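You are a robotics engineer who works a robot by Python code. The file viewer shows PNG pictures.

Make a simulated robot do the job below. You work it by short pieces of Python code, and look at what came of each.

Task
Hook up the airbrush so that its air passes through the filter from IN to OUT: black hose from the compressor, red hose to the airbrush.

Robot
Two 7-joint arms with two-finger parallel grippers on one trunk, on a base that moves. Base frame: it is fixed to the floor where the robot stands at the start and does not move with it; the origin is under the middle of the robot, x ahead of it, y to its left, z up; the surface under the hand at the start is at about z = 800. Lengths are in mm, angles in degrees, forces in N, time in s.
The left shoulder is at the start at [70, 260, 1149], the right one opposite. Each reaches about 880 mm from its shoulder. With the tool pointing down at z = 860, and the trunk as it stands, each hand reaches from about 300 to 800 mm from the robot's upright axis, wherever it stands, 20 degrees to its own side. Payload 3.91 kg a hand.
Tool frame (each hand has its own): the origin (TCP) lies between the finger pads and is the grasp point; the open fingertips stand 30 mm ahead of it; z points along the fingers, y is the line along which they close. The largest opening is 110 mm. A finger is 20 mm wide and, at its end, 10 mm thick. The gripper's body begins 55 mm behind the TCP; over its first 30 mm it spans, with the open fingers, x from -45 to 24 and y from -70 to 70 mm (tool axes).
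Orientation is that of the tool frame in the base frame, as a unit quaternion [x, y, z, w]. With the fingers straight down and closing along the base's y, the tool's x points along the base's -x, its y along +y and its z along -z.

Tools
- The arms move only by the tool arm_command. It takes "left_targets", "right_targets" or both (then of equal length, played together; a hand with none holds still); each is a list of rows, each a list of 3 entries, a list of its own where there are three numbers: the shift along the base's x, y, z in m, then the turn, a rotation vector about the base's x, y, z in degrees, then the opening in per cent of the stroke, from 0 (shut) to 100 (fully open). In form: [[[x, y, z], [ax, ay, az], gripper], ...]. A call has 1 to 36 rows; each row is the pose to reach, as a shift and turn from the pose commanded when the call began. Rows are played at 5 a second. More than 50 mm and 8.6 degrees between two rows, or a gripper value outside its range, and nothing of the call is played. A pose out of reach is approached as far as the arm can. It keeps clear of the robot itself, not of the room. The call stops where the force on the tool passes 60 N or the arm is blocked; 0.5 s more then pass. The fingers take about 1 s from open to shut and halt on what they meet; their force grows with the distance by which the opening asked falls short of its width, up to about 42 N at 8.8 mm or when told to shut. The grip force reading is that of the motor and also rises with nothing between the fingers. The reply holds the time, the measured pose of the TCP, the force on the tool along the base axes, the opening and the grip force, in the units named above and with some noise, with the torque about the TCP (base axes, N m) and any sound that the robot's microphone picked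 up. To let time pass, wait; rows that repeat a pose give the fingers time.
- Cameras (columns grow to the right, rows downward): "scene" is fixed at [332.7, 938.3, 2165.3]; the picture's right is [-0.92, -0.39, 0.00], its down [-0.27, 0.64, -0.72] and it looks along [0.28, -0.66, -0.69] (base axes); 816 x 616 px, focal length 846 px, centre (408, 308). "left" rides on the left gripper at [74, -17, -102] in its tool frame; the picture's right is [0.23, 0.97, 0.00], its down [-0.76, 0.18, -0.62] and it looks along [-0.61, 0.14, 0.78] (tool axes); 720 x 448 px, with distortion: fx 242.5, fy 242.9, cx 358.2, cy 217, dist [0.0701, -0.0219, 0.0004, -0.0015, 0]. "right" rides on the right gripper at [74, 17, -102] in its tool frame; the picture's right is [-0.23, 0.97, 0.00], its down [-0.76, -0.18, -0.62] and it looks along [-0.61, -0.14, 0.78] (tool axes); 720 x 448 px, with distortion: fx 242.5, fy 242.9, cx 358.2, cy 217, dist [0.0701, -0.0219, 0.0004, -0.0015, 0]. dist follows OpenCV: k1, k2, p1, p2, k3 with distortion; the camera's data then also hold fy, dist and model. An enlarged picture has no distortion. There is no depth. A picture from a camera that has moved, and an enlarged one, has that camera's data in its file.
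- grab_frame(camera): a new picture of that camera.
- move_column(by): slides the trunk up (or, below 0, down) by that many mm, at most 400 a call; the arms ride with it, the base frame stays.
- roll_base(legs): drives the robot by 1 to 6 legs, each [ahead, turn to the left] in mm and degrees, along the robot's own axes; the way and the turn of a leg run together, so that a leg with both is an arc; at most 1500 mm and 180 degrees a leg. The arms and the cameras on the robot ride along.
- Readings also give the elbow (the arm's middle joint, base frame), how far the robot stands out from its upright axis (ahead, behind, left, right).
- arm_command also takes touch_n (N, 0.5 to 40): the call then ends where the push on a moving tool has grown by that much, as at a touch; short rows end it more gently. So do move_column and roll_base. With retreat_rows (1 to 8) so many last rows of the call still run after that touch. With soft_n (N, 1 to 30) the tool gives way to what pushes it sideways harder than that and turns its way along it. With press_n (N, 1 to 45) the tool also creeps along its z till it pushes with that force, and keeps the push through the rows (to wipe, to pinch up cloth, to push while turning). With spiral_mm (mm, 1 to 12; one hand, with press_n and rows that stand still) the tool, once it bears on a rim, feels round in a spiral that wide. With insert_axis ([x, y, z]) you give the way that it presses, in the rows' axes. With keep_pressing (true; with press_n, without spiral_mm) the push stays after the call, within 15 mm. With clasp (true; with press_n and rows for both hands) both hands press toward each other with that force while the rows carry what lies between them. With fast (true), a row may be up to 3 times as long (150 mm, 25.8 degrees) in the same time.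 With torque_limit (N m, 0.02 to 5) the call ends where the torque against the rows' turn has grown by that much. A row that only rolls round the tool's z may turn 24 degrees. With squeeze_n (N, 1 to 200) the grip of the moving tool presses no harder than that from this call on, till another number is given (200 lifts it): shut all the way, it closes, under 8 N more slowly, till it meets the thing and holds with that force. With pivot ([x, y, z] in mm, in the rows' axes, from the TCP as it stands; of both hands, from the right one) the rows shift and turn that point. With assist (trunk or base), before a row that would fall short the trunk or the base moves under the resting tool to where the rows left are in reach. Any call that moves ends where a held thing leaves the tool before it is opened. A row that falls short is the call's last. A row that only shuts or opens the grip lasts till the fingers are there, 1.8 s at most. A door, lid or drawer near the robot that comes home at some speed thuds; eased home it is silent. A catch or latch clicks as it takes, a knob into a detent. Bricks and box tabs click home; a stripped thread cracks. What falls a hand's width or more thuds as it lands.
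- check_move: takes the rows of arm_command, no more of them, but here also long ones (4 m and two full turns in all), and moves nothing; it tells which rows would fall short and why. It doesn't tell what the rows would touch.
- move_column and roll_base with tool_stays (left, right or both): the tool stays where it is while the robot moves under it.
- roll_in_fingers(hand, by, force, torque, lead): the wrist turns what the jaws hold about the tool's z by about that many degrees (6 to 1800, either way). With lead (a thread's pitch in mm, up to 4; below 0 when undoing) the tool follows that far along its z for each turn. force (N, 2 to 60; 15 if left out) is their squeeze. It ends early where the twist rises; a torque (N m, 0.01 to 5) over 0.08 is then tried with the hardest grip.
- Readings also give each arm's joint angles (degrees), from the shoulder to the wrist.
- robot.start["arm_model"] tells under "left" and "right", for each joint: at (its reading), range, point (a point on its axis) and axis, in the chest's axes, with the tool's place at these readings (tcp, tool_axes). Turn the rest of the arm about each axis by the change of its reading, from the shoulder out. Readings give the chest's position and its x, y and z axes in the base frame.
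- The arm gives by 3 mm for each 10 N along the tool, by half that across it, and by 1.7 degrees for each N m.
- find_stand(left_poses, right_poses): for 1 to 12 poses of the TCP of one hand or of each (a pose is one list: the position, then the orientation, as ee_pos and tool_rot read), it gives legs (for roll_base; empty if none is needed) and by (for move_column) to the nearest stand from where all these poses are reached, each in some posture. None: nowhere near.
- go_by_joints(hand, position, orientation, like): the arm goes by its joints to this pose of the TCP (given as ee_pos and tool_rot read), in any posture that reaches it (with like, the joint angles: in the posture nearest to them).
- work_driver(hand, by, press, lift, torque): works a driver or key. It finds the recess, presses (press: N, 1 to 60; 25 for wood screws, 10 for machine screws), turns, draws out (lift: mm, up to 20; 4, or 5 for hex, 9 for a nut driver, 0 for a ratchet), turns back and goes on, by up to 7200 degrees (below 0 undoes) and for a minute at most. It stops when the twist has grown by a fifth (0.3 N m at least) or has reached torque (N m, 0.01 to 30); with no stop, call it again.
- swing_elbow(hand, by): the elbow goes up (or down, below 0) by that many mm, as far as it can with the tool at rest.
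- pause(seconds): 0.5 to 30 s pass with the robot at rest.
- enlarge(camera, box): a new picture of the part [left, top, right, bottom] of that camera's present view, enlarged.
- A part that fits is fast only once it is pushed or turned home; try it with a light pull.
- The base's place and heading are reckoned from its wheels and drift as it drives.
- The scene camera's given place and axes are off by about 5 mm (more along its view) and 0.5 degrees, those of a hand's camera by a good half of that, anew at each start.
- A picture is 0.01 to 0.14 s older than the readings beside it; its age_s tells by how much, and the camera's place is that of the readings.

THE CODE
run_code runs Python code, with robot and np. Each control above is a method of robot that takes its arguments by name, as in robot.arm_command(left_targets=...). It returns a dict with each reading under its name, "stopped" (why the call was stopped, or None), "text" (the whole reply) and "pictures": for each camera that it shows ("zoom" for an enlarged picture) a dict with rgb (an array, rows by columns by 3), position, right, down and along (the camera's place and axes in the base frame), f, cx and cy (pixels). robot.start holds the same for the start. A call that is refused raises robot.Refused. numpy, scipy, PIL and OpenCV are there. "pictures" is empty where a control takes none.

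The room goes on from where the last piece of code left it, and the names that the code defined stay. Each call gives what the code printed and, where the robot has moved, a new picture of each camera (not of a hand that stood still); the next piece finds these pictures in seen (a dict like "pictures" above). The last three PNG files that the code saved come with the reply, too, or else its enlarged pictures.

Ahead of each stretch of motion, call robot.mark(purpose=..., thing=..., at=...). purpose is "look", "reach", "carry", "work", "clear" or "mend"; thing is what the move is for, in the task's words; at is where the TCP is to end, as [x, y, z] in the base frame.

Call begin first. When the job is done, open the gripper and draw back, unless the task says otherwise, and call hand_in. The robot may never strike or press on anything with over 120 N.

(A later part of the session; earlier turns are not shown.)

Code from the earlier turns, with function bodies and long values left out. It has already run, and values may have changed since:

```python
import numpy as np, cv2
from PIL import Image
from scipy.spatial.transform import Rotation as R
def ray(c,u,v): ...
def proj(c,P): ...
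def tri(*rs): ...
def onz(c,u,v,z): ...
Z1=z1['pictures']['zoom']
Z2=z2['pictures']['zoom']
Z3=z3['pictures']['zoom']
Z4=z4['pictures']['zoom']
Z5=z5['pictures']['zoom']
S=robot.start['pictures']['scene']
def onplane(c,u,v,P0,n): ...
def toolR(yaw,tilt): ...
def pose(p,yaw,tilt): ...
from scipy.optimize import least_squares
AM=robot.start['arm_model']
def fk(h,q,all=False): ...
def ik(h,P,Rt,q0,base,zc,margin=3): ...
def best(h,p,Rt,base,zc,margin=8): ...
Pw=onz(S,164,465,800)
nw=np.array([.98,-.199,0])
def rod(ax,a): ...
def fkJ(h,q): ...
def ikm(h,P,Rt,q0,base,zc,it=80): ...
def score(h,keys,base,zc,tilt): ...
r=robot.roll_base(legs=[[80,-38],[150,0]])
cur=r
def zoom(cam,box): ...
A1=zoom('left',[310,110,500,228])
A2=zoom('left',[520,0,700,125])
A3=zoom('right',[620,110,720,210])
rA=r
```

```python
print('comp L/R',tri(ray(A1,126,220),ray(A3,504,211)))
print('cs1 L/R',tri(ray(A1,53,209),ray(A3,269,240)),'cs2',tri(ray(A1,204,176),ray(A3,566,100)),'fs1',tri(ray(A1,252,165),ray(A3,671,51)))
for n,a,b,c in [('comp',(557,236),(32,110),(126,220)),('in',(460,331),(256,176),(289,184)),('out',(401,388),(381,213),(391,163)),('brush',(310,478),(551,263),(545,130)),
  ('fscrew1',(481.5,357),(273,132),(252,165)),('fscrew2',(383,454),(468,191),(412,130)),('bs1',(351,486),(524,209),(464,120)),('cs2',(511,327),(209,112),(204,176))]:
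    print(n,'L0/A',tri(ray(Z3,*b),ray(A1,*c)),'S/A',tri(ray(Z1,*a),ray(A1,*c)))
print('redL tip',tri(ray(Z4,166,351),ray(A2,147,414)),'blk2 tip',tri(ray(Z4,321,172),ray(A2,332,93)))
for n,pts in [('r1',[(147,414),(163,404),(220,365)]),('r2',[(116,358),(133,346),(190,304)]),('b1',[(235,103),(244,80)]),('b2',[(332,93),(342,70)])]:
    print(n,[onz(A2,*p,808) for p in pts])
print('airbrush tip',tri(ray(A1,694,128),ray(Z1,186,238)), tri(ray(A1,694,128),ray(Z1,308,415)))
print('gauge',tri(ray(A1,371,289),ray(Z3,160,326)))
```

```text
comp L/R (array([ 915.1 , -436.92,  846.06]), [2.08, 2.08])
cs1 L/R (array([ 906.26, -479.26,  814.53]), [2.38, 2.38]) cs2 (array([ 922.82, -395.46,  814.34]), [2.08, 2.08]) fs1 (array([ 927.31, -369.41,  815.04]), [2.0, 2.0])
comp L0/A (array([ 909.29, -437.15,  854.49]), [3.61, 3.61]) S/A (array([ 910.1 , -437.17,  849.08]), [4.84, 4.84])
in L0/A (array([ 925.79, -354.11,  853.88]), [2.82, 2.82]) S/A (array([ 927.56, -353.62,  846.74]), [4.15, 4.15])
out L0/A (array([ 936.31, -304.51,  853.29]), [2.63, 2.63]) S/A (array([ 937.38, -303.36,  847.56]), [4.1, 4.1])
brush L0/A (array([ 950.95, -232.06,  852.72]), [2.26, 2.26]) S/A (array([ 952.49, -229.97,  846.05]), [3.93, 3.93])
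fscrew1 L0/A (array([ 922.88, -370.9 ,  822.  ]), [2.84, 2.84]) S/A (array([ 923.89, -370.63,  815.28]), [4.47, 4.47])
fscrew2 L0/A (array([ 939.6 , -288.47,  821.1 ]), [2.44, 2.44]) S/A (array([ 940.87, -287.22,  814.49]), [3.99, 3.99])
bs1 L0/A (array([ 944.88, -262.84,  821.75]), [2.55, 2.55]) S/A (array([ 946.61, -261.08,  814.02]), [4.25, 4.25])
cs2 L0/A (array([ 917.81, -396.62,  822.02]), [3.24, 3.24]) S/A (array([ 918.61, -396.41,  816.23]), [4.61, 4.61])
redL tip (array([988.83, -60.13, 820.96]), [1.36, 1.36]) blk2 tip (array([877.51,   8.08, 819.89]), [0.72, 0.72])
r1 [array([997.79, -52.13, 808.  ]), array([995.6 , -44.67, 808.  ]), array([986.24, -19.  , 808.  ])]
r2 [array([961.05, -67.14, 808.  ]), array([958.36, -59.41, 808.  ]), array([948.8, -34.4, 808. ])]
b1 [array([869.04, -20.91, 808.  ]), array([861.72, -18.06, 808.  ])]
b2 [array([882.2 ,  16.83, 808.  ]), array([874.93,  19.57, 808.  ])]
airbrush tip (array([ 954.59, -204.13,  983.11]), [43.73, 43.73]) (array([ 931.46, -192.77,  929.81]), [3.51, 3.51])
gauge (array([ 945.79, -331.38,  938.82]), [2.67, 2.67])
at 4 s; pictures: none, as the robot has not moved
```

```python
from scipy.spatial.transform import Slerp
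from scipy.interpolate import CubicSpline, PchipInterpolator
def tcp(r): return np.array(r['left_ee_pos'],float),R.from_quat(r['left_tool_rot'])
def path(P0,R0_,g0,wps,vmax=40,wmax=7,nmin=3,ease=True,gspan=(0,1)):
    """wps: list of (pos,rot,grip). smooth rows relative to P0,R0_"""
    Ps=np.array([P0]+[w[0] for w in wps],float);Rs=[R0_]+[w[1] for w in wps];gs=[g0]+[w[2] for w in wps]
    rv=np.array([(x*R0_.inv()).as_rotvec(degrees=True) for x in Rs])
    seg=[max(np.linalg.norm(Ps[i+1]-Ps[i])/vmax,np.degrees((Rs[i+1]*Rs[i].inv()).magnitude())/wmax,1e-3) for i in range(len(wps))]
    s=np.r_[0,np.cumsum(seg)]
    f=PchipInterpolator(s,np.c_[Ps-P0,rv,gs]) if len(wps)>1 else (lambda t:np.outer(np.atleast_1d(t)/s[-1],np.r_[Ps[1]-P0,rv[1],gs[1]-g0])+np.r_[np.zeros(6),g0])
    for n in range(nmin,37):
        u=np.arange(1,n+1)/n
        if ease:
            tt=np.linspace(0,1,401);a=min(0.5,2.5/n);v=np.clip(np.minimum(tt,1-tt)/a,0.0,1);c=np.cumsum(v);c/=c[-1];u=np.interp(u,tt,c)
        V=np.vstack([np.r_[np.zeros(6),g0],f(u*s[-1])])
        dp=np.linalg.norm(np.diff(V[:,:3],axis=0),axis=1).max()
        rr=R.from_rotvec(V[:,3:6],degrees=True);dr=np.degrees((rr[1:]*rr[:-1].inv()).magnitude()).max()
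        if dp<=vmax*1.02 and dr<=wmax*1.02: break
    return [[list(map(float,v[:3]/1000)),list(map(float,v[3:6])),float(np.clip(v[6],0,100))] for v in V[1:]]
def pc(mm): return mm/110*100
def show(r):
    P,Rt=tcp(r);M=Rt.as_matrix()
    print('t',r['time_s'],'stopped',r['stopped'],'tcp',P,'yaw',round(np.degrees(np.arctan2(-M[0,1],M[1,1])),2),'tilt',round(np.degrees(np.arcsin(-M[2,0])),2),'roll',round(np.degrees(np.arcsin(M[2,1])),2),'F',r['left_force'],'T',r['left_torque'],'w',r['left_gripper_width'],r['left_gripper_force'],'q',r['left_joint angles'])
    ex=[k for k in r if not k.startswith(('left_','right_')) and k not in('text','pictures','stopped','time_s','trunk travel left (down, up)','robot x, y, heading','stands out','chest position','chest axes')]
    for k in ex: print('  ',k,r[k])
    t=[l for l in r['text'].split('\n') if not l.startswith(('left_','right_','time_s','trunk','robot x','stands','chest'))]
    if t: print('  ',t)
for i in range(3):
    g=robot.grab_frame(camera='left');print([k for k in g],g['pictures']['left']['position'])
P0,Rc=tcp(cur)
Rg=toolR(-20,30);zt=Rg.as_matrix()[:,2]
pre=np.array([845,-20,815])-zt*(24+65)
rows=path(P0,Rc,100,[(pre,Rg,pc(34))],vmax=45)
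print(pre,len(rows));print(robot.check_move(left_targets=rows)['text'])
```

```text
['stopped', 'text', 'taken', 'pictures'] [ 721.7 -317.1 1287.1]
['stopped', 'text', 'taken', 'pictures'] [ 721.7 -317.1 1287.1]
['stopped', 'text', 'taken', 'pictures'] [ 721.7 -317.1 1287.1]
[803.18  -4.78 892.08] 13
left hand would fall short: row 9 (row 9: joint 5, 7 at its end (1 is at the shoulder); short by 10.0 mm and 1.0 degrees; another posture of the arm reaches the last pose; with assist the robot looks for a place from which the rows are in reach)
at 4 s; pictures: scene
```

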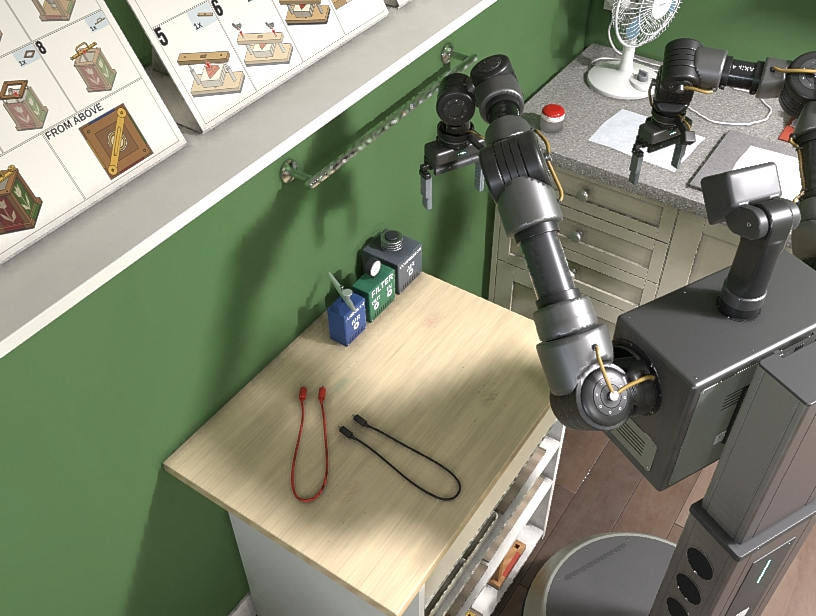

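```python
base=(196.4,-116.4,-37.3)
def gp(c,yaw,tilt,back=0,up=0):
    Rt=toolR(yaw,tilt);return np.array(c,float)-Rt.as_matrix()[:,2]*(24+back)+[0,0,up],Rt
n12=np.array([np.cos(np.radians(-11.5)),np.sin(np.radians(-11.5)),0])
for tl in (20,25,30):
  T={'b1pre':gp((845,-20,815),-20,tl,65),'b1':gp((845,-20,815),-20,tl),'b2pre':gp((858,20,815),-20,tl,65),'mid':gp((850,-230,880),-15,tl),
   'comppre':gp(np.array([912,-437,846])-n12*60,-11.5,tl),'comp':gp(np.array([912,-437,846])-n12*14,-11.5,tl),'compback':gp(np.array([912,-437,846])-n12*14,-11.5,tl,70),
   'inpre':gp(np.array([928,-354,846])-n12*60,-11.5,tl),'brpre':gp(np.array([952,-230,846])-n12*60,-11.5,tl),'r1':gp((985,-35,815),-70,tl),'r1pre':gp((985,-35,815),-70,tl,65)}
  print(tl,list(T))
  for zc in (1148,1230,1280,1330,1380):
    o=[]
    for k,(p,Rt) in T.items():
        q,e,mg,ps=ikm('left',p,Rt,AM['left']['at'],base,zc,60);o.append(f'{round(mg) if e<1 else -round(e)}(ez{ps[3][2]:.0f})')
    print('  ',zc,*o)
```

```text
20 ['b1pre', 'b1', 'b2pre', 'mid', 'comppre', 'comp', 'compback', 'inpre', 'brpre', 'r1', 'r1pre']
   1148 11(ez1199) 20(ez1160) 10(ez1177) -18(ez1201) 8(ez1152) 14(ez1147) 9(ez1204) 2(ez1160) 2(ez1175) 31(ez1154) 23(ez1185)
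   1230 19(ez1229) 28(ez1194) 23(ez1224) 0(ez1212) 13(ez1165) 16(ez1169) 11(ez1220) 10(ez1169) 9(ez1184) 35(ez1192) 33(ez1225)
   1280 25(ez1250) 34(ez1217) 27(ez1254) 5(ez1216) 19(ez1181) -10(ez1177) 15(ez1231) 15(ez1177) 15(ez1192) 36(ez1212) 35(ez1250)
   1330 31(ez1272) 39(ez1238) 33(ez1281) 13(ez1222) 19(ez1204) -82(ez1193) 20(ez1247) 22(ez1194) 22(ez1208) 35(ez1227) 36(ez1271)
   1380 37(ez1294) 39(ez1257) 38(ez1305) 21(ez1238) -35(ez1212) -123(ez1221) 11(ez1260) 30(ez1219) 27(ez1230) 34(ez1235) 36(ez1289)
25 ['b1pre', 'b1', 'b2pre', 'mid', 'comppre', 'comp', 'compback', 'inpre', 'brpre', 'r1', 'r1pre']
   1148 9(ez1190) 20(ez1152) 11(ez1164) -31(ez1192) 6(ez1140) 12(ez1141) 6(ez1196) -1(ez1147) -2(ez1163) 35(ez1147) 27(ez1173)
   1230 17(ez1220) 28(ez1189) 19(ez1218) -9(ez1196) 12(ez1147) 20(ez1163) 9(ez1206) 9(ez1152) 8(ez1169) 36(ez1188) 36(ez1219)
   1280 22(ez1243) 34(ez1212) 24(ez1250) 4(ez1201) 19(ez1164) 16(ez1181) 13(ez1213) 14(ez1158) 15(ez1176) 36(ez1209) 36(ez1245)
   1330 28(ez1267) 38(ez1233) 30(ez1278) 13(ez1205) 24(ez1191) -43(ez1187) 20(ez1230) 23(ez1179) 23(ez1195) 36(ez1225) 36(ez1268)
   1380 35(ez1289) 38(ez1252) 37(ez1300) 22(ez1224) 8(ez1212) -103(ez1206) 23(ez1254) 30(ez1208) 28(ez1221) 35(ez1233) 36(ez1286)
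30 ['b1pre', 'b1', 'b2pre', 'mid', 'comppre', 'comp', 'compback', 'inpre', 'brpre', 'r1', 'r1pre']
   1148 7(ez1181) 18(ez1144) 9(ez1153) -45(ez1190) 4(ez1125) 11(ez1127) 2(ez1183) -9(ez1129) -11(ez1148) 36(ez1141) 32(ez1162)
   1230 14(ez1212) 26(ez1184) 16(ez1214) -18(ez1181) 11(ez1124) 21(ez1149) 7(ez1185) 7(ez1132) 7(ez1152) 37(ez1184) 37(ez1213)
   1280 20(ez1236) 32(ez1207) 22(ez1247) 3(ez1183) 21(ez1145) 24(ez1170) 12(ez1188) 15(ez1134) 17(ez1158) 37(ez1205) 37(ez1240)
   1330 26(ez1260) 38(ez1228) 28(ez1273) 15(ez1184) 27(ez1176) 8(ez1183) 21(ez1208) 26(ez1163) 24(ez1182) 36(ez1220) 37(ez1263)
   1380 33(ez1281) 37(ez1246) 35(ez1294) 25(ez1211) 22(ez1205) -66(ez1213) 27(ez1237) 31(ez1197) 30(ez1213) 35(ez1228) 36(ez1280)
at 4 s; pictures: none, as the robot has not moved
```

```python
robot.mark(purpose='reach',thing='black hose',at=list(map(float,pre)))
cur=robot.move_column(by=155,tool_stays='left');show(cur);print(cur['chest position'])
P0,Rc=tcp(cur)
rows=path(P0,Rc,100,[(pre,Rg,pc(34))],vmax=45)
ck=robot.check_move(left_targets=rows)['text'];print(ck)
```

```text
t 6.7 stopped None tcp [ 792.5 -348.8 1181.8] yaw -37.34 tilt -0.07 roll -0.15 F [0.2, 0.4, -0.2] T [-0.02, -0.03, -0.03] w 109.6 0.1 q [119.0, 11.5, -122.1, 73.1, -74.0, 34.5, 148.3]
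[196.5, -117.2, 1303.8]
every row is in reach
at 7 s; pictures: scene, right
```

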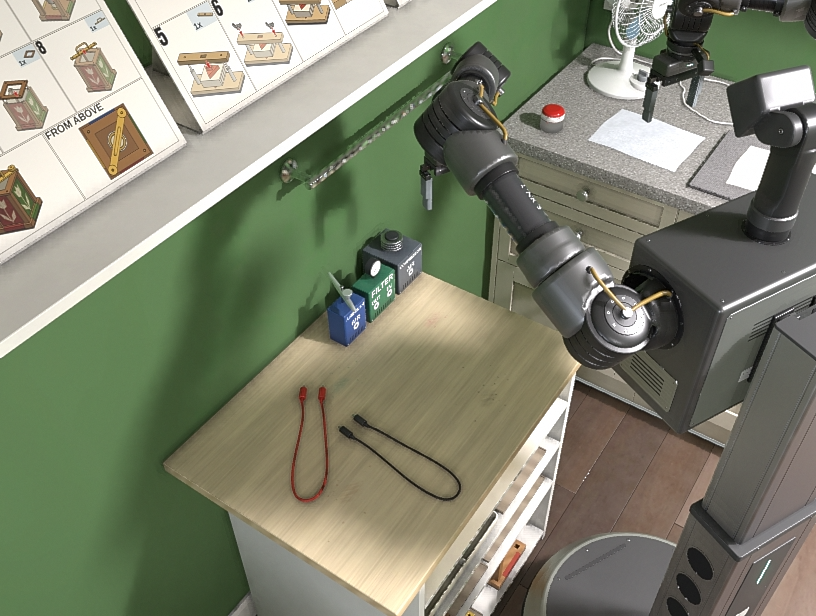

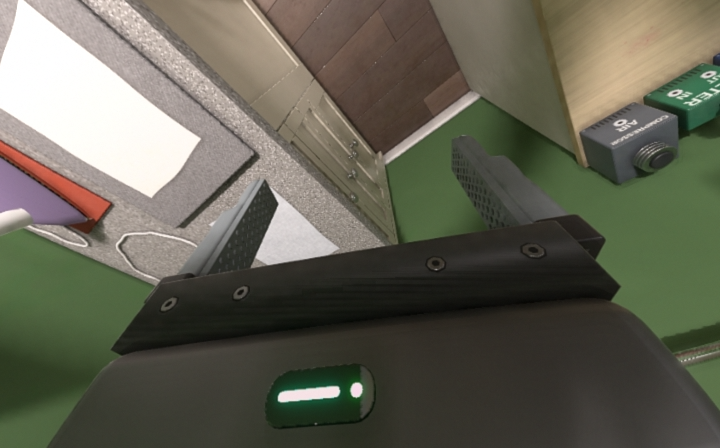

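```python
RB0=zoom('right',[570,50,720,170]);SB0=zoom('scene',[310,220,446,356])
B1=zoom('left',[310,110,500,228]);B2=zoom('left',[520,0,700,125]);rB=cur
robot.mark(purpose='reach',thing='black hose',at=list(map(float,pre)))
cur=robot.arm_command(left_targets=rows);show(cur);cmd=(pre,Rg)
C0=robot.grab_frame(camera='left')['pictures']['left'];rC=cur
u,v=proj(C0,(845,-20,815));print(u,v)
C1=zoom('left',[u-70,v-45,u+110,v+67])
```

```text
t 10.1 stopped None tcp [802.1  -4.9 892.8] yaw -19.63 tilt 30.32 roll 0.19 F [-0.9, -1.1, 0.0] T [0.0, -0.02, 0.0] w 34.1 0.2 q [76.0, 72.9, -119.7, 121.5, -30.1, -48.9, 134.7]
   left joints allow a turn about the tool's z of [310.0, -30.0]
   ["left joints allow a turn about the tool's z of: [310.0, -30.0]"]
356.76491002188635 142.3313589663761
at 10 s; pictures: scene, left, 033_zoom.png, 034_zoom.png, 037_zoom.png
```

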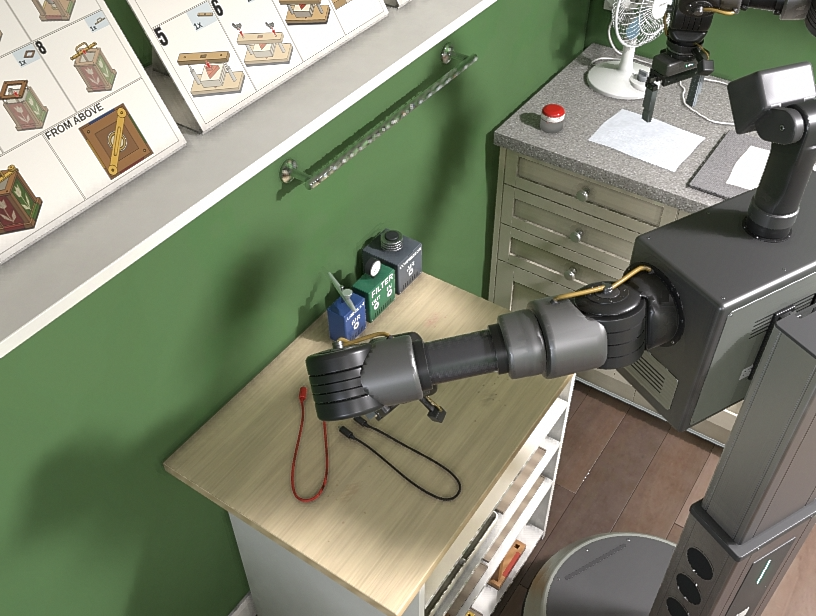

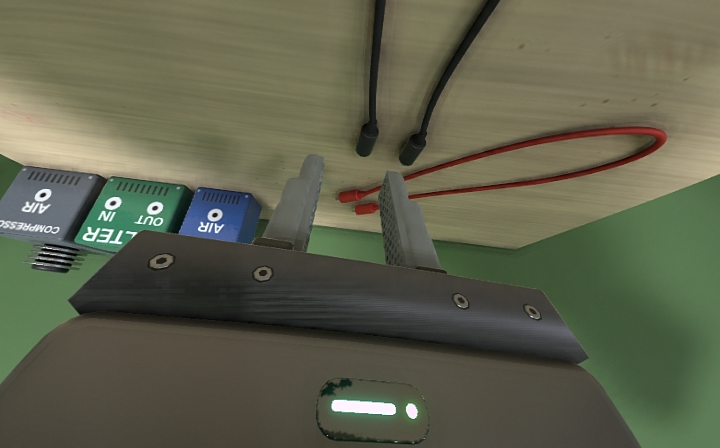

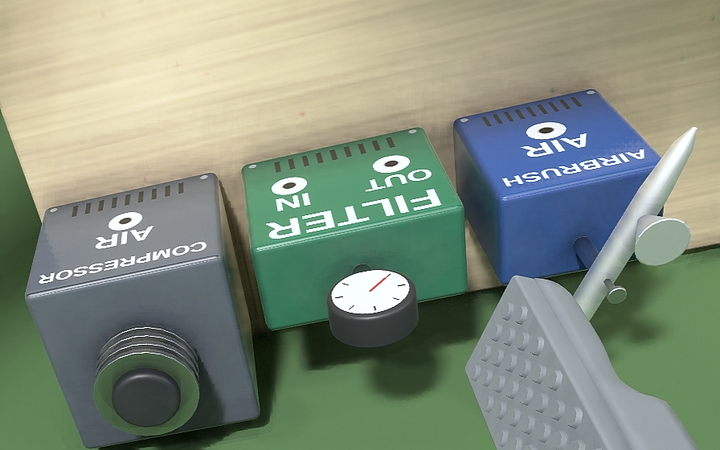

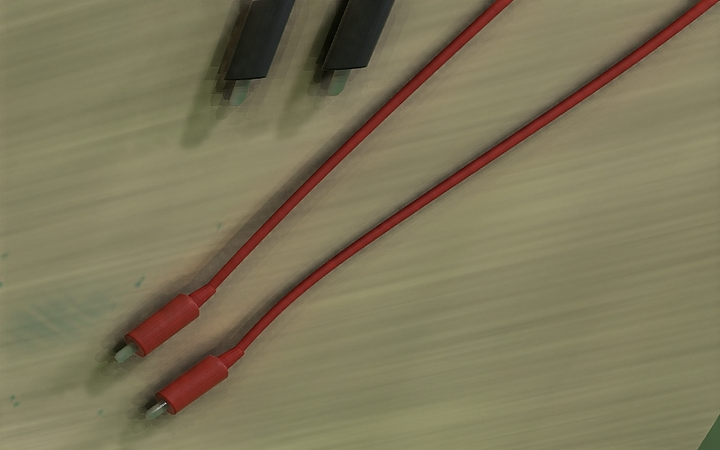

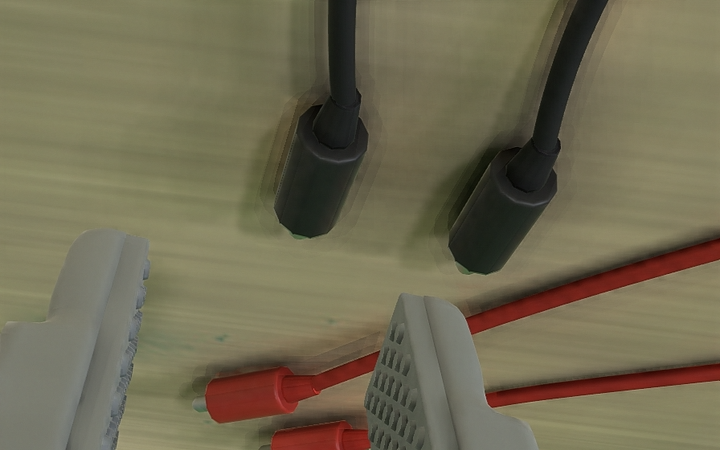

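```python
C2=zoom('left',[5,150,145,237]);C3=zoom('left',[140,165,280,252]);C4=zoom('left',[290,140,430,227])
```

```text
at 10 s; pictures: 039_zoom.png, 040_zoom.png, 041_zoom.png
```

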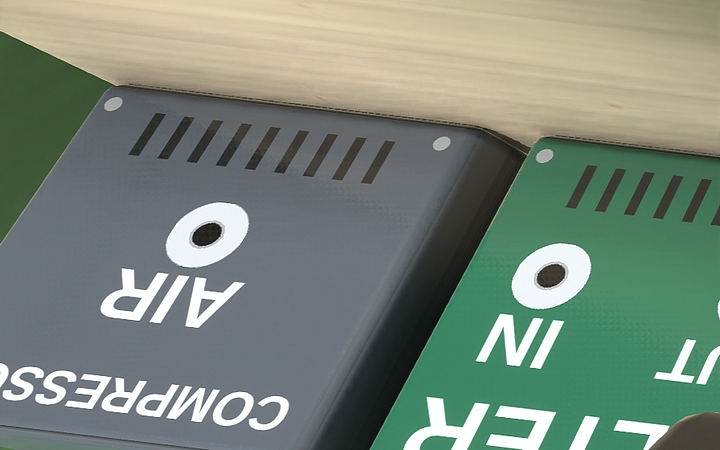

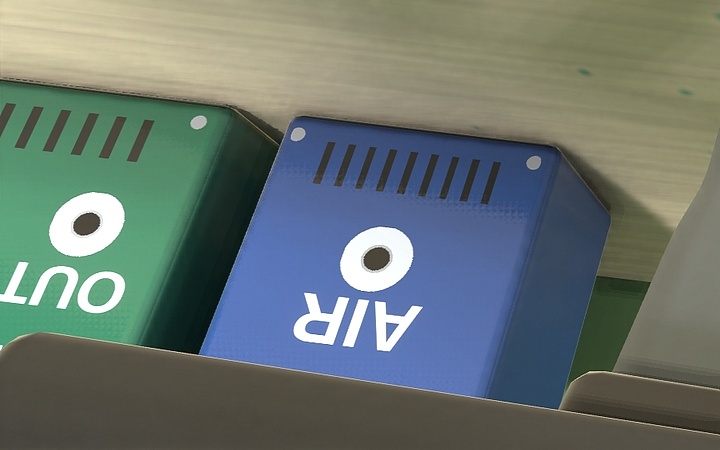

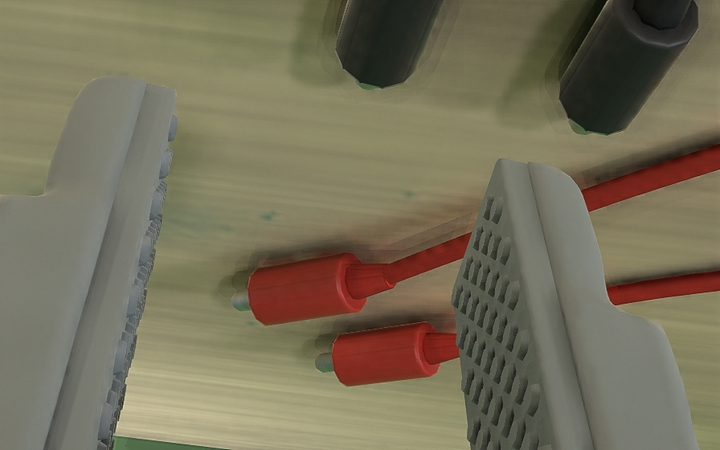

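```python
Image.fromarray(RB0['rgb']).save('rb0.png')
C5=zoom('left',[330,100,450,175]);Image.fromarray(np.clip(C5['rgb'].astype(float)*1.8,0,255).astype(np.uint8)).save('c5.png')
```

```text
at 10 s; pictures: rb0.png, c5.png
```

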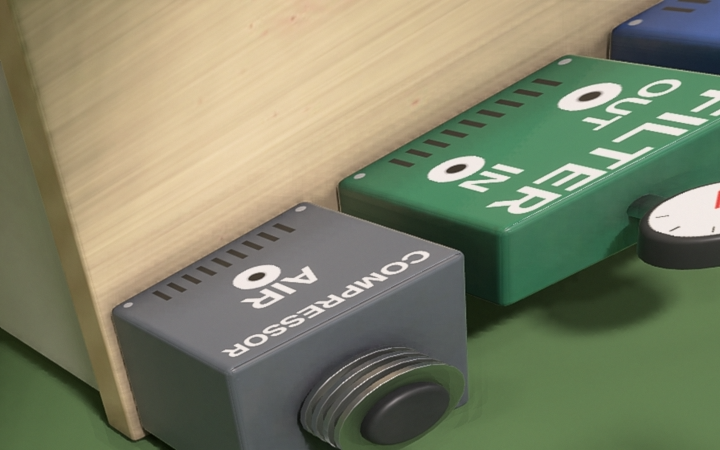

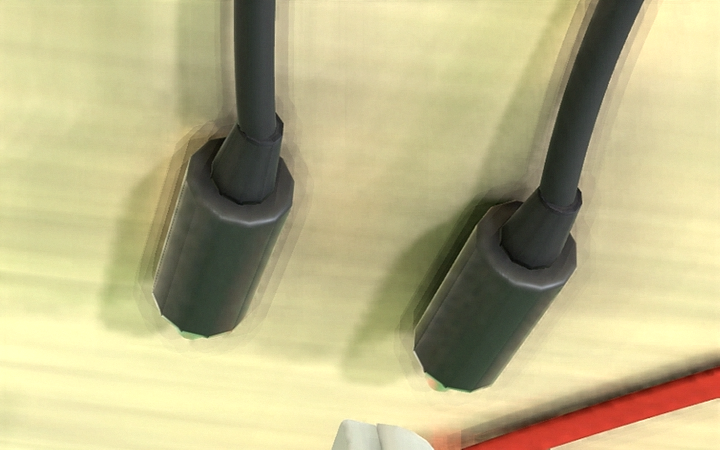

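```python
from scipy import ndimage as ndi
def blob(c,u,v,rad):
    """centre of bright ring/dot around (u,v)"""
    im=c['rgb'].astype(float).min(axis=2);H,W=im.shape
    x0,x1,y0,y1=max(0,int(u-rad)),min(W,int(u+rad+1)),max(0,int(v-rad)),min(H,int(v+rad+1))
    s=ndi.gaussian_filter(im[y0:y1,x0:x1],0.5);hi=np.percentile(s,99);lo=np.percentile(s,25)
    m=ndi.binary_fill_holes(s>(hi+lo)/2);m=ndi.binary_opening(m,iterations=1);lab,n=ndi.label(m);l=lab[int(round(v))-y0,int(round(u))-x0]
    if l==0: return np.array([u,v],float)
    yy,xx=np.nonzero(lab==l);p=np.array([xx.mean()+x0,yy.mean()+y0])
    return p if np.linalg.norm(p-[u,v])<3 else np.array([u,v],float)
views={} # name: (kind, reading)
obs=[] # (view, cam, pointname, uv)
def add(vn,c,d):
    for k,p in d.items():
        if k in('comp','in','out','brush'): p=blob(c,*p,max(30,c['f']*13/np.linalg.norm(c['position']-[930,-330,846])))
        elif k[1]=='s' and len(k)==3: p=blob(c,*p,16)
        obs.append((vn,c,k,np.array(p,float)))
views['S']=('scene',None,1);views['L0']=('left',robot.start,1);views['A']=('left',rA,0);views['B']=('left',rB,0);views['C']=('left',rC,0);views['RA']=('right',rA,0);views['RB']=('right',rB,0)
add('S',Z1,{'comp':(557,236),'in':(460,331),'out':(401,388),'brush':(310,478),'fs1':(481.5,357),'fs2':(383,454),'bs1':(351,486),'bs2':(274,564),'cs2':(511,327),'cs1':(602,237)})
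add('S',Z2,{'r1t':(145,94),'r2t':(259,95),'b1t':(435,270),'b2t':(350,340),'spot1':(465,62),'spot2':(493,79),'spot3':(318,164)})
add('L0',Z3,{'comp':(32,110),'in':(256,176),'out':(381,213),'brush':(551,263),'fs1':(273,132),'fs2':(468,191),'bs1':(524,209),'cs2':(209,112)})
add('L0',Z4,{'r1t':(165,351),'b2t':(321,173)})
add('A',A1,{'comp':(126,220),'in':(289,184),'out':(391,163),'brush':(545,130),'fs1':(252,165),'fs2':(412,130),'bs1':(464,120),'bs2':(590,92),'cs1':(53,209),'cs2':(204,176)})
add('A',A2,{'r1t':(146,415),'r2t':(115,359),'b1t':(235,104),'b2t':(332,94),'spot3':(139,281)})
add('B',B1,{'comp':(126,221),'in':(289,185),'out':(391,163),'brush':(545,131),'fs1':(252,166),'fs2':(412,131),'bs1':(464,121),'bs2':(591,92),'cs1':(53,210),'cs2':(204,177)})
add('C',C2,{'comp':(207,234),'in':(551,275),'cs1':(113,104),'cs2':(441,143),'fs1':(544,156)})
add('C',C3,{'out':(87,224),'brush':(376,258),'fs2':(198,122),'bs1':(298,134),'bs2':(533,162)})
add('C',C4,{'r1t':(315,364),'r2t':(231,301),'spot3':(268,216)})
add('RA',A3,{'comp':(504,211),'cs1':(269,240),'cs2':(566,100),'fs1':(671,51)})
add('RB',RB0,{'comp':(256,276),'in':(456,169),'out':(589,96),'cs1':(127,305),'cs2':(300,209),'fs1':(360,176),'fs2':(565,61),'bs1':(636,22)})
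obs=[o for o in obs if o[2] not in('spot1','spot2')]
fobs=[(C4,rC,-1,1,(175,91)),(C4,rC,1,1,(500,159)),(C4,rC,1,-1,(452,300)),(A1,rA,1,1,(516,277)),(A1,rA,1,-1,(466,368)),(Z5,robot.start,-1,1,(306,237))]
def camfix(c,d,e=None):
    """apply mount correction d (camera axes: shift mm, rotvec deg) and view noise e"""
    M=np.array([c['right'],c['down'],c['along']],float).T
    U,_,Vt=np.linalg.svd(M);M=U@Vt
    dd=np.array(d)+(0 if e is None else e)
    o=dict(c);o['position']=c['position']+M@dd[:3];M2=M@R.from_rotvec(dd[3:],degrees=True).as_matrix()
    o['right'],o['down'],o['along']=M2.T;return o
def totool(r,c):
    P,Rt=tcp(r);o=dict(c);o['position']=Rt.inv().apply(c['position']-P)
    for k in('right','down','along'): o[k]=Rt.inv().apply(c[k])
    return o
for c,r_ in [(C4,rC),(A1,rA),(B1,rB),(Z5,robot.start)]:
    t=totool(r_,c);print(t['position'],t['right']*100,t['along']*100)
PIX=0.5
def BA(verbose=True):
    pn=sorted({o[2] for o in obs});vn=list(views)
    X0=np.array([tri(*[ray(o[1],*o[3]) for o in obs if o[2]==k])[0] for k in pn])
    def un(x):
        return dict(left=x[0:6],right=x[6:12],scene=x[12:18]),x[18:21],x[21:25],dict(zip(vn,x[25:25+6*len(vn)].reshape(-1,6))),dict(zip(pn,x[25+6*len(vn):].reshape(-1,3)))
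    def f(x):
        D,od,fg,E,X=un(x);res=[]
        for v,c,k,uv in obs:
            kind,_,old=views[v];P=X[k]
            if old: P=rod([0,0,1],np.radians(od[2]))@(P-[197,-117,0])+[197+od[0],-117+od[1],0]
            res+=list((proj(camfix(c,D[kind],E[v]),P)-uv-PIX)/(0.7 if len(k)!=3 or k[1]=='s' or k=='out' else 2.0)/(3 if k.startswith('spot') else 1))
        for c,r_,sy,sx,uv in fobs:
            w=r_['left_gripper_width']
            res+=list((proj(camfix(totool(r_,c),D['left']),[sx*fg[0]+fg[3],sy*(w/2+fg[1]),fg[2]])-uv-PIX)/2.5)
        res+=[(fg[0]-9)/1.5,(fg[1]-0.8)/1,(fg[2]-30)/1.5,fg[3]/0.5]
        for k,s in(('left',(2,.2)),('right',(2,.2)),('scene',(5,.4))): res+=list(D[k][:3]/s[0])+list(D[k][3:]/s[1])
        res+=list(od/[6,6,.6])
        for v in vn: res+=list(E[v][:3]/0.6)+list(E[v][3:]/0.1)
        sz=np.array([X[k][2] for k in('cs1','cs2','fs1','fs2','bs1','bs2')]);res+=list((sz-sz.mean())/0.15)
        sz=np.array([X[k][2] for k in('comp','in','out','brush')]);res+=list((sz-sz.mean())/0.15)
        return np.array(res)
    x0=np.r_[np.zeros(21),9,.8,30,0,np.zeros(6*len(vn)),X0.ravel()]
    s=least_squares(f,x0,loss='soft_l1',f_scale=2,max_nfev=25)
    D,od,fg,E,X=un(s.x)
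    if verbose:
        print('cost',s.cost,len(s.fun),D,od,fg)
        for v in vn: print(v,E[v])
        for k in pn: print(k,X[k])
        for i,o in enumerate(obs):
            if np.abs(s.fun[2*i:2*i+2]).max()>2: print('out',o[0],o[2],s.fun[2*i:2*i+2])
        print('fing',s.fun[2*len(obs):2*len(obs)+2*len(fobs)])
    return D,od,fg,E,X
D,od,fg,E,X=BA()
```

```text
[  74.39  -15.98 -102.19] [22.53 97.42  0.06] [-60.75  14.    78.19]
[  74.22  -17.25 -104.82] [22.82 97.36 -0.1 ] [-60.73  14.31  78.15]
[  74.54  -19.29 -103.36] [22.97 97.32 -0.35] [-60.73  14.61  78.09]
[  73.8  -17.  -101.4] [22.54 97.42  0.08] [-60.68  13.98  78.24]
cost 92.97152243485577 239 {'left': array([ 3.52,  1.34, -2.06,  0.16, -0.1 ,  0.12]), 'right': array([-1.91,  1.02, -0.43, -0.04, -0.08, -0.08]), 'scene': array([ 0.8 , -1.45,  2.67,  0.04, -0.08,  0.44])} [-1.25  1.13 -0.48] [10.22  3.67 29.69  0.01]
S [ 0.15 -0.28  0.53  0.   -0.    0.03]
L0 [ 0.33  0.06  0.31 -0.07  0.26  0.07]
A [-0.64 -0.67 -0.19  0.2  -0.27 -0.02]
B [-0.77 -0.46 -0.49  0.2  -0.22 -0.  ]
C [-4.84  0.72 -0.89 -0.15 -0.31 -0.08]
RA [-0.05  0.17 -0.06 -0.03  0.01  0.03]
RB [-0.44  0.08 -0.05  0.02 -0.03 -0.05]
b1t [866.55 -21.81 812.91]
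b2t [880.26  16.23 812.98]
brush [ 955.11 -227.94  845.3 ]
bs1 [ 949.03 -259.29  813.02]
bs2 [ 961.27 -196.67  812.97]
comp [ 913.44 -437.78  845.55]
cs1 [ 905.7  -479.47  812.83]
cs2 [ 921.8  -395.76  813.2 ]
fs1 [ 927.11 -369.46  813.13]
fs2 [ 943.82 -285.64  813.03]
in [ 930.44 -352.88  845.41]
out [ 940.54 -302.16  845.33]
r1t [994.11 -54.04 813.14]
r2t [957.29 -69.16 813.19]
spot3 [927.47 -54.31 805.97]
out C cs1 [ 8.83 -0.31]
fing [-8.1  -0.42  0.54  1.4   0.99  0.56 -0.36 -2.54 -0.2  -0.61 -1.81  0.41]
at 10 s; pictures: none, as the robot has not moved
```

```python
for o in obs:
    if o[0]=='C': print(o[2],o[3],proj(C0,ray(o[1],*o[3])[0]+300*ray(o[1],*o[3])[1]))
print({k:v for k,v in C2.items() if k!='rgb'});print({k:v for k,v in C3.items() if k!='rgb'})
Image.fromarray(C0['rgb'][150:240,0:280]).resize((1400,450),Image.BICUBIC).save('raw.png')
```

```text
comp [206.8  234.48] [ 42.96 195.13]
in [550.9  275.67] [113.07 203.3 ]
cs1 [112.81 103.61] [ 24.45 169.45]
cs2 [441.08 143.17] [ 90.42 177.37]
fs1 [544.09 155.6 ] [111.56 179.93]
out [ 86.4  223.92] [155.   208.15]
brush [376.19 258.68] [214.89 215.06]
fs2 [198.17 121.94] [178.23 188.02]
bs1 [297.5  133.85] [198.74 190.51]
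bs2 [533.38 162.31] [246.47 196.33]
r1t [315. 364.] [351.38 210.7 ]
r2t [231. 301.] [335.1  198.48]
spot3 [268. 216.] [342.25 181.97]
{'position': array([687.6,  18.8, 943.4]), 'right': array([ 0.14,  0.98, -0.11]), 'down': array([0.38, 0.05, 0.92]), 'along': array([ 0.91, -0.18, -0.37]), 'f': 1310.5, 'cx': 1812.1, 'cy': 346.8, 'age_s': 0.092}
{'position': array([687.6,  18.8, 943.4]), 'right': array([ 0.14,  0.98, -0.11]), 'down': array([0.38, 0.05, 0.92]), 'along': array([ 0.91, -0.18, -0.37]), 'f': 1268.8, 'cx': 1108.9, 'cy': 268.9, 'age_s': 0.092}
at 10 s; pictures: raw.png
```

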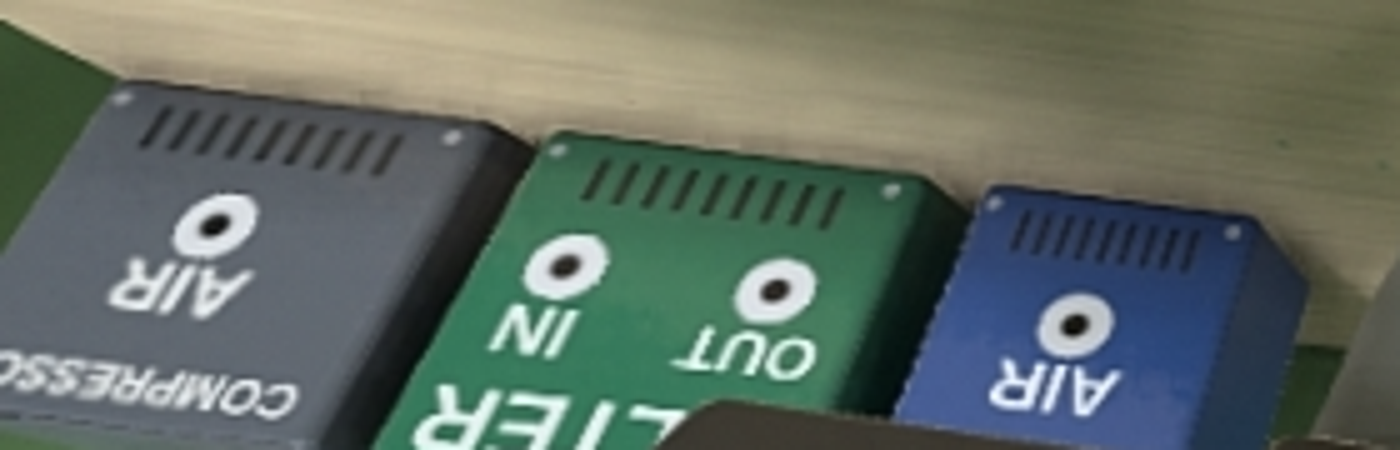

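```python
al=np.array([-0.6074,0.1405,0.7818]);al/=np.linalg.norm(al);ri=np.array([0.2254,0.9742,0]);ri-=al*(ri@al);ri/=np.linalg.norm(ri)
NOM=dict(position=np.array([74.,-17,-102]),right=ri,down=np.cross(al,ri),along=al)
def totool(r,c):
    o=dict(c);o.update(NOM);return o
def avgcam(r,c):
    P,Rt=tcp(r);o=dict(c);o['position']=(c['position']+P+Rt.apply(NOM['position']))/2
    for k in('right','down','along'): o[k]=(c[k]+Rt.apply(NOM[k]))/2
    return o
def BA(verbose=True):
    pn=sorted({o[2] for o in obs});vn=list(views)
    oc=[(v,avgcam(views[v][1],c) if views[v][0]=='left' else c,k,uv) for v,c,k,uv in obs]
    X0=np.array([X[k] if k in X else tri(*[ray(o[1],*o[3]) for o in obs if o[2]==k])[0] for k in pn])
    def un(x):
        return dict(left=x[0:6],right=x[6:12],scene=x[12:18]),x[18:21],x[21:25],dict(zip(vn,x[25:25+6*len(vn)].reshape(-1,6))),dict(zip(pn,x[25+6*len(vn):].reshape(-1,3)))
    def f(x):
        D,od,fg,E,X=un(x);res=[];cache={}
        for v,c,k,uv in oc:
            kind,_,old=views[v];P=X[k]
            if old: P=rod([0,0,1],np.radians(od[2]))@(P-[197,-117,0])+[197+od[0],-117+od[1],0]
            if v not in cache: cache[v]=camfix(c,D[kind],E[v])
            cc=cache[v];d=P-cc['position'];z=d@cc['along']
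            p=np.array([c['cx']+c['f']*(d@cc['right'])/z,c['cy']+c['f']*(d@cc['down'])/z])
            sg=(0.7 if k[1]=='s' or k in('comp','in','out','brush') else 2.0)*(3 if k.startswith('spot') else 1)*np.linalg.norm(d)/z
            res+=list((p-uv-PIX)/sg)
        for c,r_,sy,sx,uv in fobs:
            w=r_['left_gripper_width']
            res+=list((proj(camfix(totool(r_,c),D['left']),[sx*fg[0]+fg[3],sy*(w/2+fg[1]),fg[2]])-uv-PIX)/3)
        res+=[(fg[0]-9.5)/1.5,(fg[1]-1.5)/1.5,(fg[2]-30)/1.5,fg[3]/0.5]
        for k,s in(('left',(2,.2)),('right',(2,.2)),('scene',(5,.4))): res+=list(D[k][:3]/s[0])+list(D[k][3:]/s[1])
        res+=list(od/[6,6,.6])
        for v in vn: res+=list(E[v][:3]/1.0)+list(E[v][3:]/0.15)
        sz=np.array([X[k][2] for k in('cs1','cs2','fs1','fs2','bs1','bs2')]);res+=list((sz-sz.mean())/0.15)
        sz=np.array([X[k][2] for k in('comp','in','out','brush')]);res+=list((sz-sz.mean())/0.15)
        return np.array(res)
    x0=np.r_[np.zeros(21),9,.8,30,0,np.zeros(6*len(vn)),X0.ravel()]
    s=least_squares(f,x0,max_nfev=25)
    s=least_squares(f,s.x,loss='soft_l1',f_scale=2,max_nfev=25)
    D_,od,fg,E,X_=un(s.x)
    if verbose:
        print('cost',s.cost,len(s.fun),D_,od,fg)
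        for v in vn: print(v,E[v])
        for k in pn: print(k,X_[k])
        for i,o in enumerate(obs):
            if np.abs(s.fun[2*i:2*i+2]).max()>2: print('out',o[0],o[2],s.fun[2*i:2*i+2])
        print('fing',s.fun[2*len(obs):2*len(obs)+2*len(fobs)])
    return D_,od,fg,E,X_
D,od,fg,E,X=BA()
def vc(v,c): return camfix(avgcam(views[v][1],c) if views[v][0]=='left' else c,D[views[v][0]],E[v])
zp=np.mean([X[k][2] for k in('b1t','b2t','r1t','r2t')])
for n,p,t in(('b1',(241,178),'b1t'),('b2',(527,243),'b2t')):
    Pr=onz(vc('C',C5),*p,zp);d=X[t]-Pr;print(n,Pr,np.linalg.norm(d),np.degrees(np.arctan2(d[1],d[0])))
cA=vc('A',A2)
for n,pts in [('r1',[(146,415),(163,404),(220,365)]),('r2',[(115,359),(133,346),(190,304)]),('b1',[(235,104),(244,80)])]:
    q=[onz(cA,*p,zp) for p in pts];print(n,q,np.linalg.norm(np.diff(q,axis=0),axis=1))
cC=vc('C',C5);o,d1=ray(cC,187,172);o,d2=ray(cC,294,186);print('dia',np.arccos(d1@d2)*np.linalg.norm(onz(cC,241,178,zp)-o))
```

```text
cost 8.008678671742878 239 {'left': array([ 2.76,  0.37, -0.09, -0.06,  0.16,  0.1 ]), 'right': array([-0.95,  1.23,  0.37, -0.14, -0.08, -0.05]), 'scene': array([-1.35, -1.81,  1.43,  0.03, -0.12,  0.35])} [-3.11 -3.5  -0.48] [10.03  2.11 30.14 -0.  ]
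S [-0.05 -0.07  0.06  0.   -0.02  0.05]
L0 [ 0.15 -0.11  0.19 -0.01  0.12  0.01]
A [ 0.27  0.02  0.24 -0.02  0.01  0.04]
B [ 0.07 -0.06  0.06  0.01  0.03  0.04]
C [-0.07  0.19 -0.49 -0.01 -0.08 -0.05]
RA [-0.02  0.18  0.12 -0.05 -0.04  0.02]
RB [-0.22  0.12 -0.03 -0.03 -0.01 -0.05]
b1t [872.83 -17.79 809.  ]
b2t [886.34  20.2  808.98]
brush [ 962.48 -225.2   840.74]
bs1 [ 956.57 -256.78  808.08]
bs2 [ 968.84 -193.68  808.12]
comp [ 921.19 -436.46  840.72]
cs1 [ 913.07 -478.76  808.11]
cs2 [ 929.54 -394.14  808.15]
fs1 [ 934.78 -367.66  808.12]
fs2 [ 951.35 -283.29  808.11]
in [ 937.95 -351.01  840.72]
out [ 947.93 -299.91  840.72]
r1t [1001.56  -49.53  808.74]
r2t [964.41 -64.86 808.54]
spot3 [934.29 -50.05 801.06]
fing [ 0.14  0.01 -0.14  0.08  0.19 -0.88 -0.01 -0.24 -0.05  1.39 -0.2   0.2 ]
b1 [839.33  -6.61 808.81] 35.31558077571106 -18.455173320632557
b2 [852.6   31.09 808.81] 35.448645328970116 -17.881599311447133
r1 [array([1001.01,  -49.65,  808.81]), array([998.51, -41.72, 808.81]), array([989.23, -16.06, 808.81])] [ 8.31 27.29]
r2 [array([964.21, -64.63, 808.81]), array([961.24, -56.45, 808.81]), array([951.76, -31.45, 808.81])] [ 8.7  26.74]
b1 [array([872.51, -17.93, 808.81]), array([864.82, -15.11, 808.81])] [8.19]
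dia 14.196404659704607
at 10 s; pictures: none, as the robot has not moved
```

```python
def CM(c): return np.array([c['right'],c['down'],c['along']],float).T
MT=camfix(NOM,D['left'])
def toolpose(c):
    Rt=CM(c)@CM(MT).T
    return c['position']-Rt@MT['position'],R.from_matrix(Rt)
Pn,Rn=toolpose(vc('C',C5));print(Pn,(Rn*Rg.inv()).as_rotvec(degrees=True))
def dirv(y): return np.array([np.cos(np.radians(y)),np.sin(np.radians(y)),0])
def grasp_pose(tip,yaw,tilt,ztip=807.3,back=21.2):
    Rt=toolR(yaw,tilt);c=np.array(tip,float)-dirv(yaw)*back;c[2]=ztip
    return c-30*Rt.as_matrix()[:,2],Rt
G,RG=grasp_pose(X['b1t'],-18.5,30);print(G)
zt=RG.as_matrix()[:,2]
rows=path(Pn,Rn,pc(34),[(G-zt*25,RG,pc(32)),(G,RG,pc(30))],vmax=20)
print(len(rows),rows[-1])
robot.mark(purpose='reach',thing='black hose',at=list(map(float,G)))
cur=robot.arm_command(left_targets=rows);show(cur)
D1=zoom('left',[290,130,430,217]);rD=cur
```

```text
[801.66  -4.52 893.19] [-0.02 -0.37  0.3 ]
[838.5   -6.3  833.28]
6 [[0.03684104552102679, -0.0017811747248815343, -0.059909719822888285], [0.011121826653566685, 0.3713418282387812, 1.1980664303213358], 27.27272727272727]
t 11.6 stopped None tcp [840.5  -6.  833. ] yaw -18.94 tilt 29.73 roll 0.02 F [-0.1, -0.4, 0.4] T [-0.02, 0.02, -0.02] w 30.3 0.0 q [68.8, 67.1, -119.4, 106.8, -19.5, -42.1, 128.5]
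   left joints allow a turn about the tool's z of [310.0, -50.0]
   ["left joints allow a turn about the tool's z of: [310.0, -50.0]"]
at 12 s; pictures: scene, left, 044_zoom.png
```

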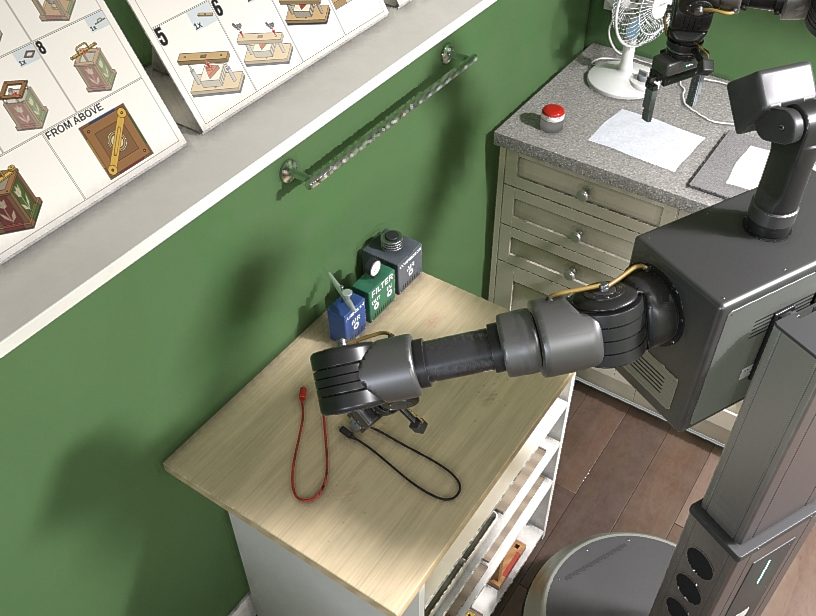

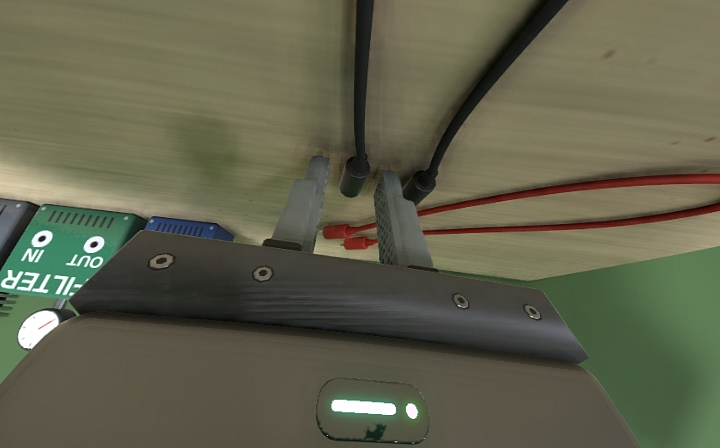

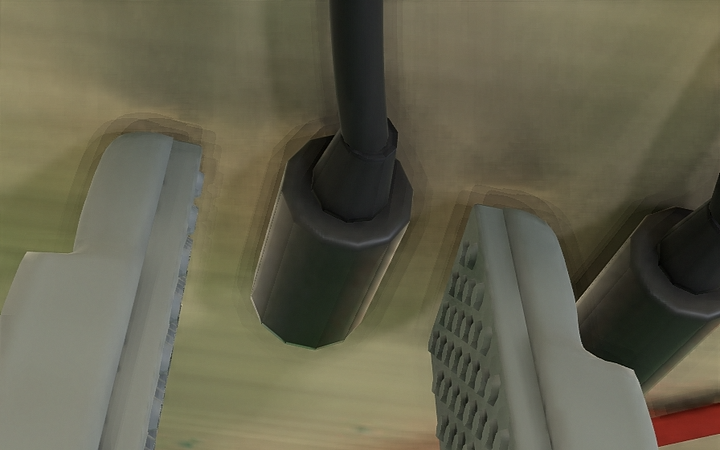

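```python
def toolcam(c):
    o=dict(c);o.update({k:MT[k] for k in('position','right','down','along')});return o
def circ(C,ax,r,n=40):
    ax=ax/np.linalg.norm(ax);a=np.cross(ax,[0.1,1,0.02]);a/=np.linalg.norm(a);b=np.cross(ax,a);t=np.linspace(0,2*np.pi,n)
    return C+r*(np.outer(np.cos(t),a)+np.outer(np.sin(t),b))
def draw(c,curves,name,gain=1.5):
    im=np.ascontiguousarray(np.clip(c['rgb'].astype(float)*gain,0,255).astype(np.uint8));im=cv2.resize(im,None,fx=1.5,fy=1.5,interpolation=cv2.INTER_CUBIC)
    for cv_,col in curves:
        p=np.array([proj(c,x) for x in cv_])*1.5-0.5
        cv2.polylines(im,[np.round(p*16).astype(np.int32)],False,col,1,cv2.LINE_AA,4)
    Image.fromarray(im).save(name)
def plugcurves(tip,ax,r=7.3,L=27,pin=8.2):
    return [(circ(tip-ax*pin,ax,r),(0,255,0)),(circ(tip-ax*(pin+L),ax,r),(0,255,0)),(circ(tip-ax*1.5,ax,2.5),(255,255,0)),(np.array([tip,tip-ax*(pin+L+12)]),(255,0,255))]
tipT=RG.inv().apply(X['b1t']-G);axT=RG.inv().apply(dirv(-18.5));print(tipT,axT)
draw(toolcam(D1),plugcurves(tipT,axT),'a.png')
robot.mark(purpose='reach',thing='black hose',at=list(map(float,G)))
cur=robot.arm_command(left_targets=[[[0,0,0],[0,0,0],0]]);show(cur)
D2=zoom('left',[290,130,430,217]);rD2=cur
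draw(toolcam(D2),plugcurves(tipT,axT),'b.png')
```

```text
[-19.21   0.    39.13] [-0.87  0.    0.5 ]
t 12.4 stopped None tcp [840.5  -6.  832.8] yaw -19.08 tilt 29.75 roll -0.06 F [0.3, -0.3, 0.4] T [-0.03, 0.01, 0.03] w 13.1 41.8 q [68.8, 67.1, -119.4, 106.8, -19.5, -42.0, 128.5]
   left joints allow a turn about the tool's z of [310.0, -50.0]
   ["left joints allow a turn about the tool's z of: [310.0, -50.0]"]
at 12 s; pictures: scene, left, a.png, b.png
```

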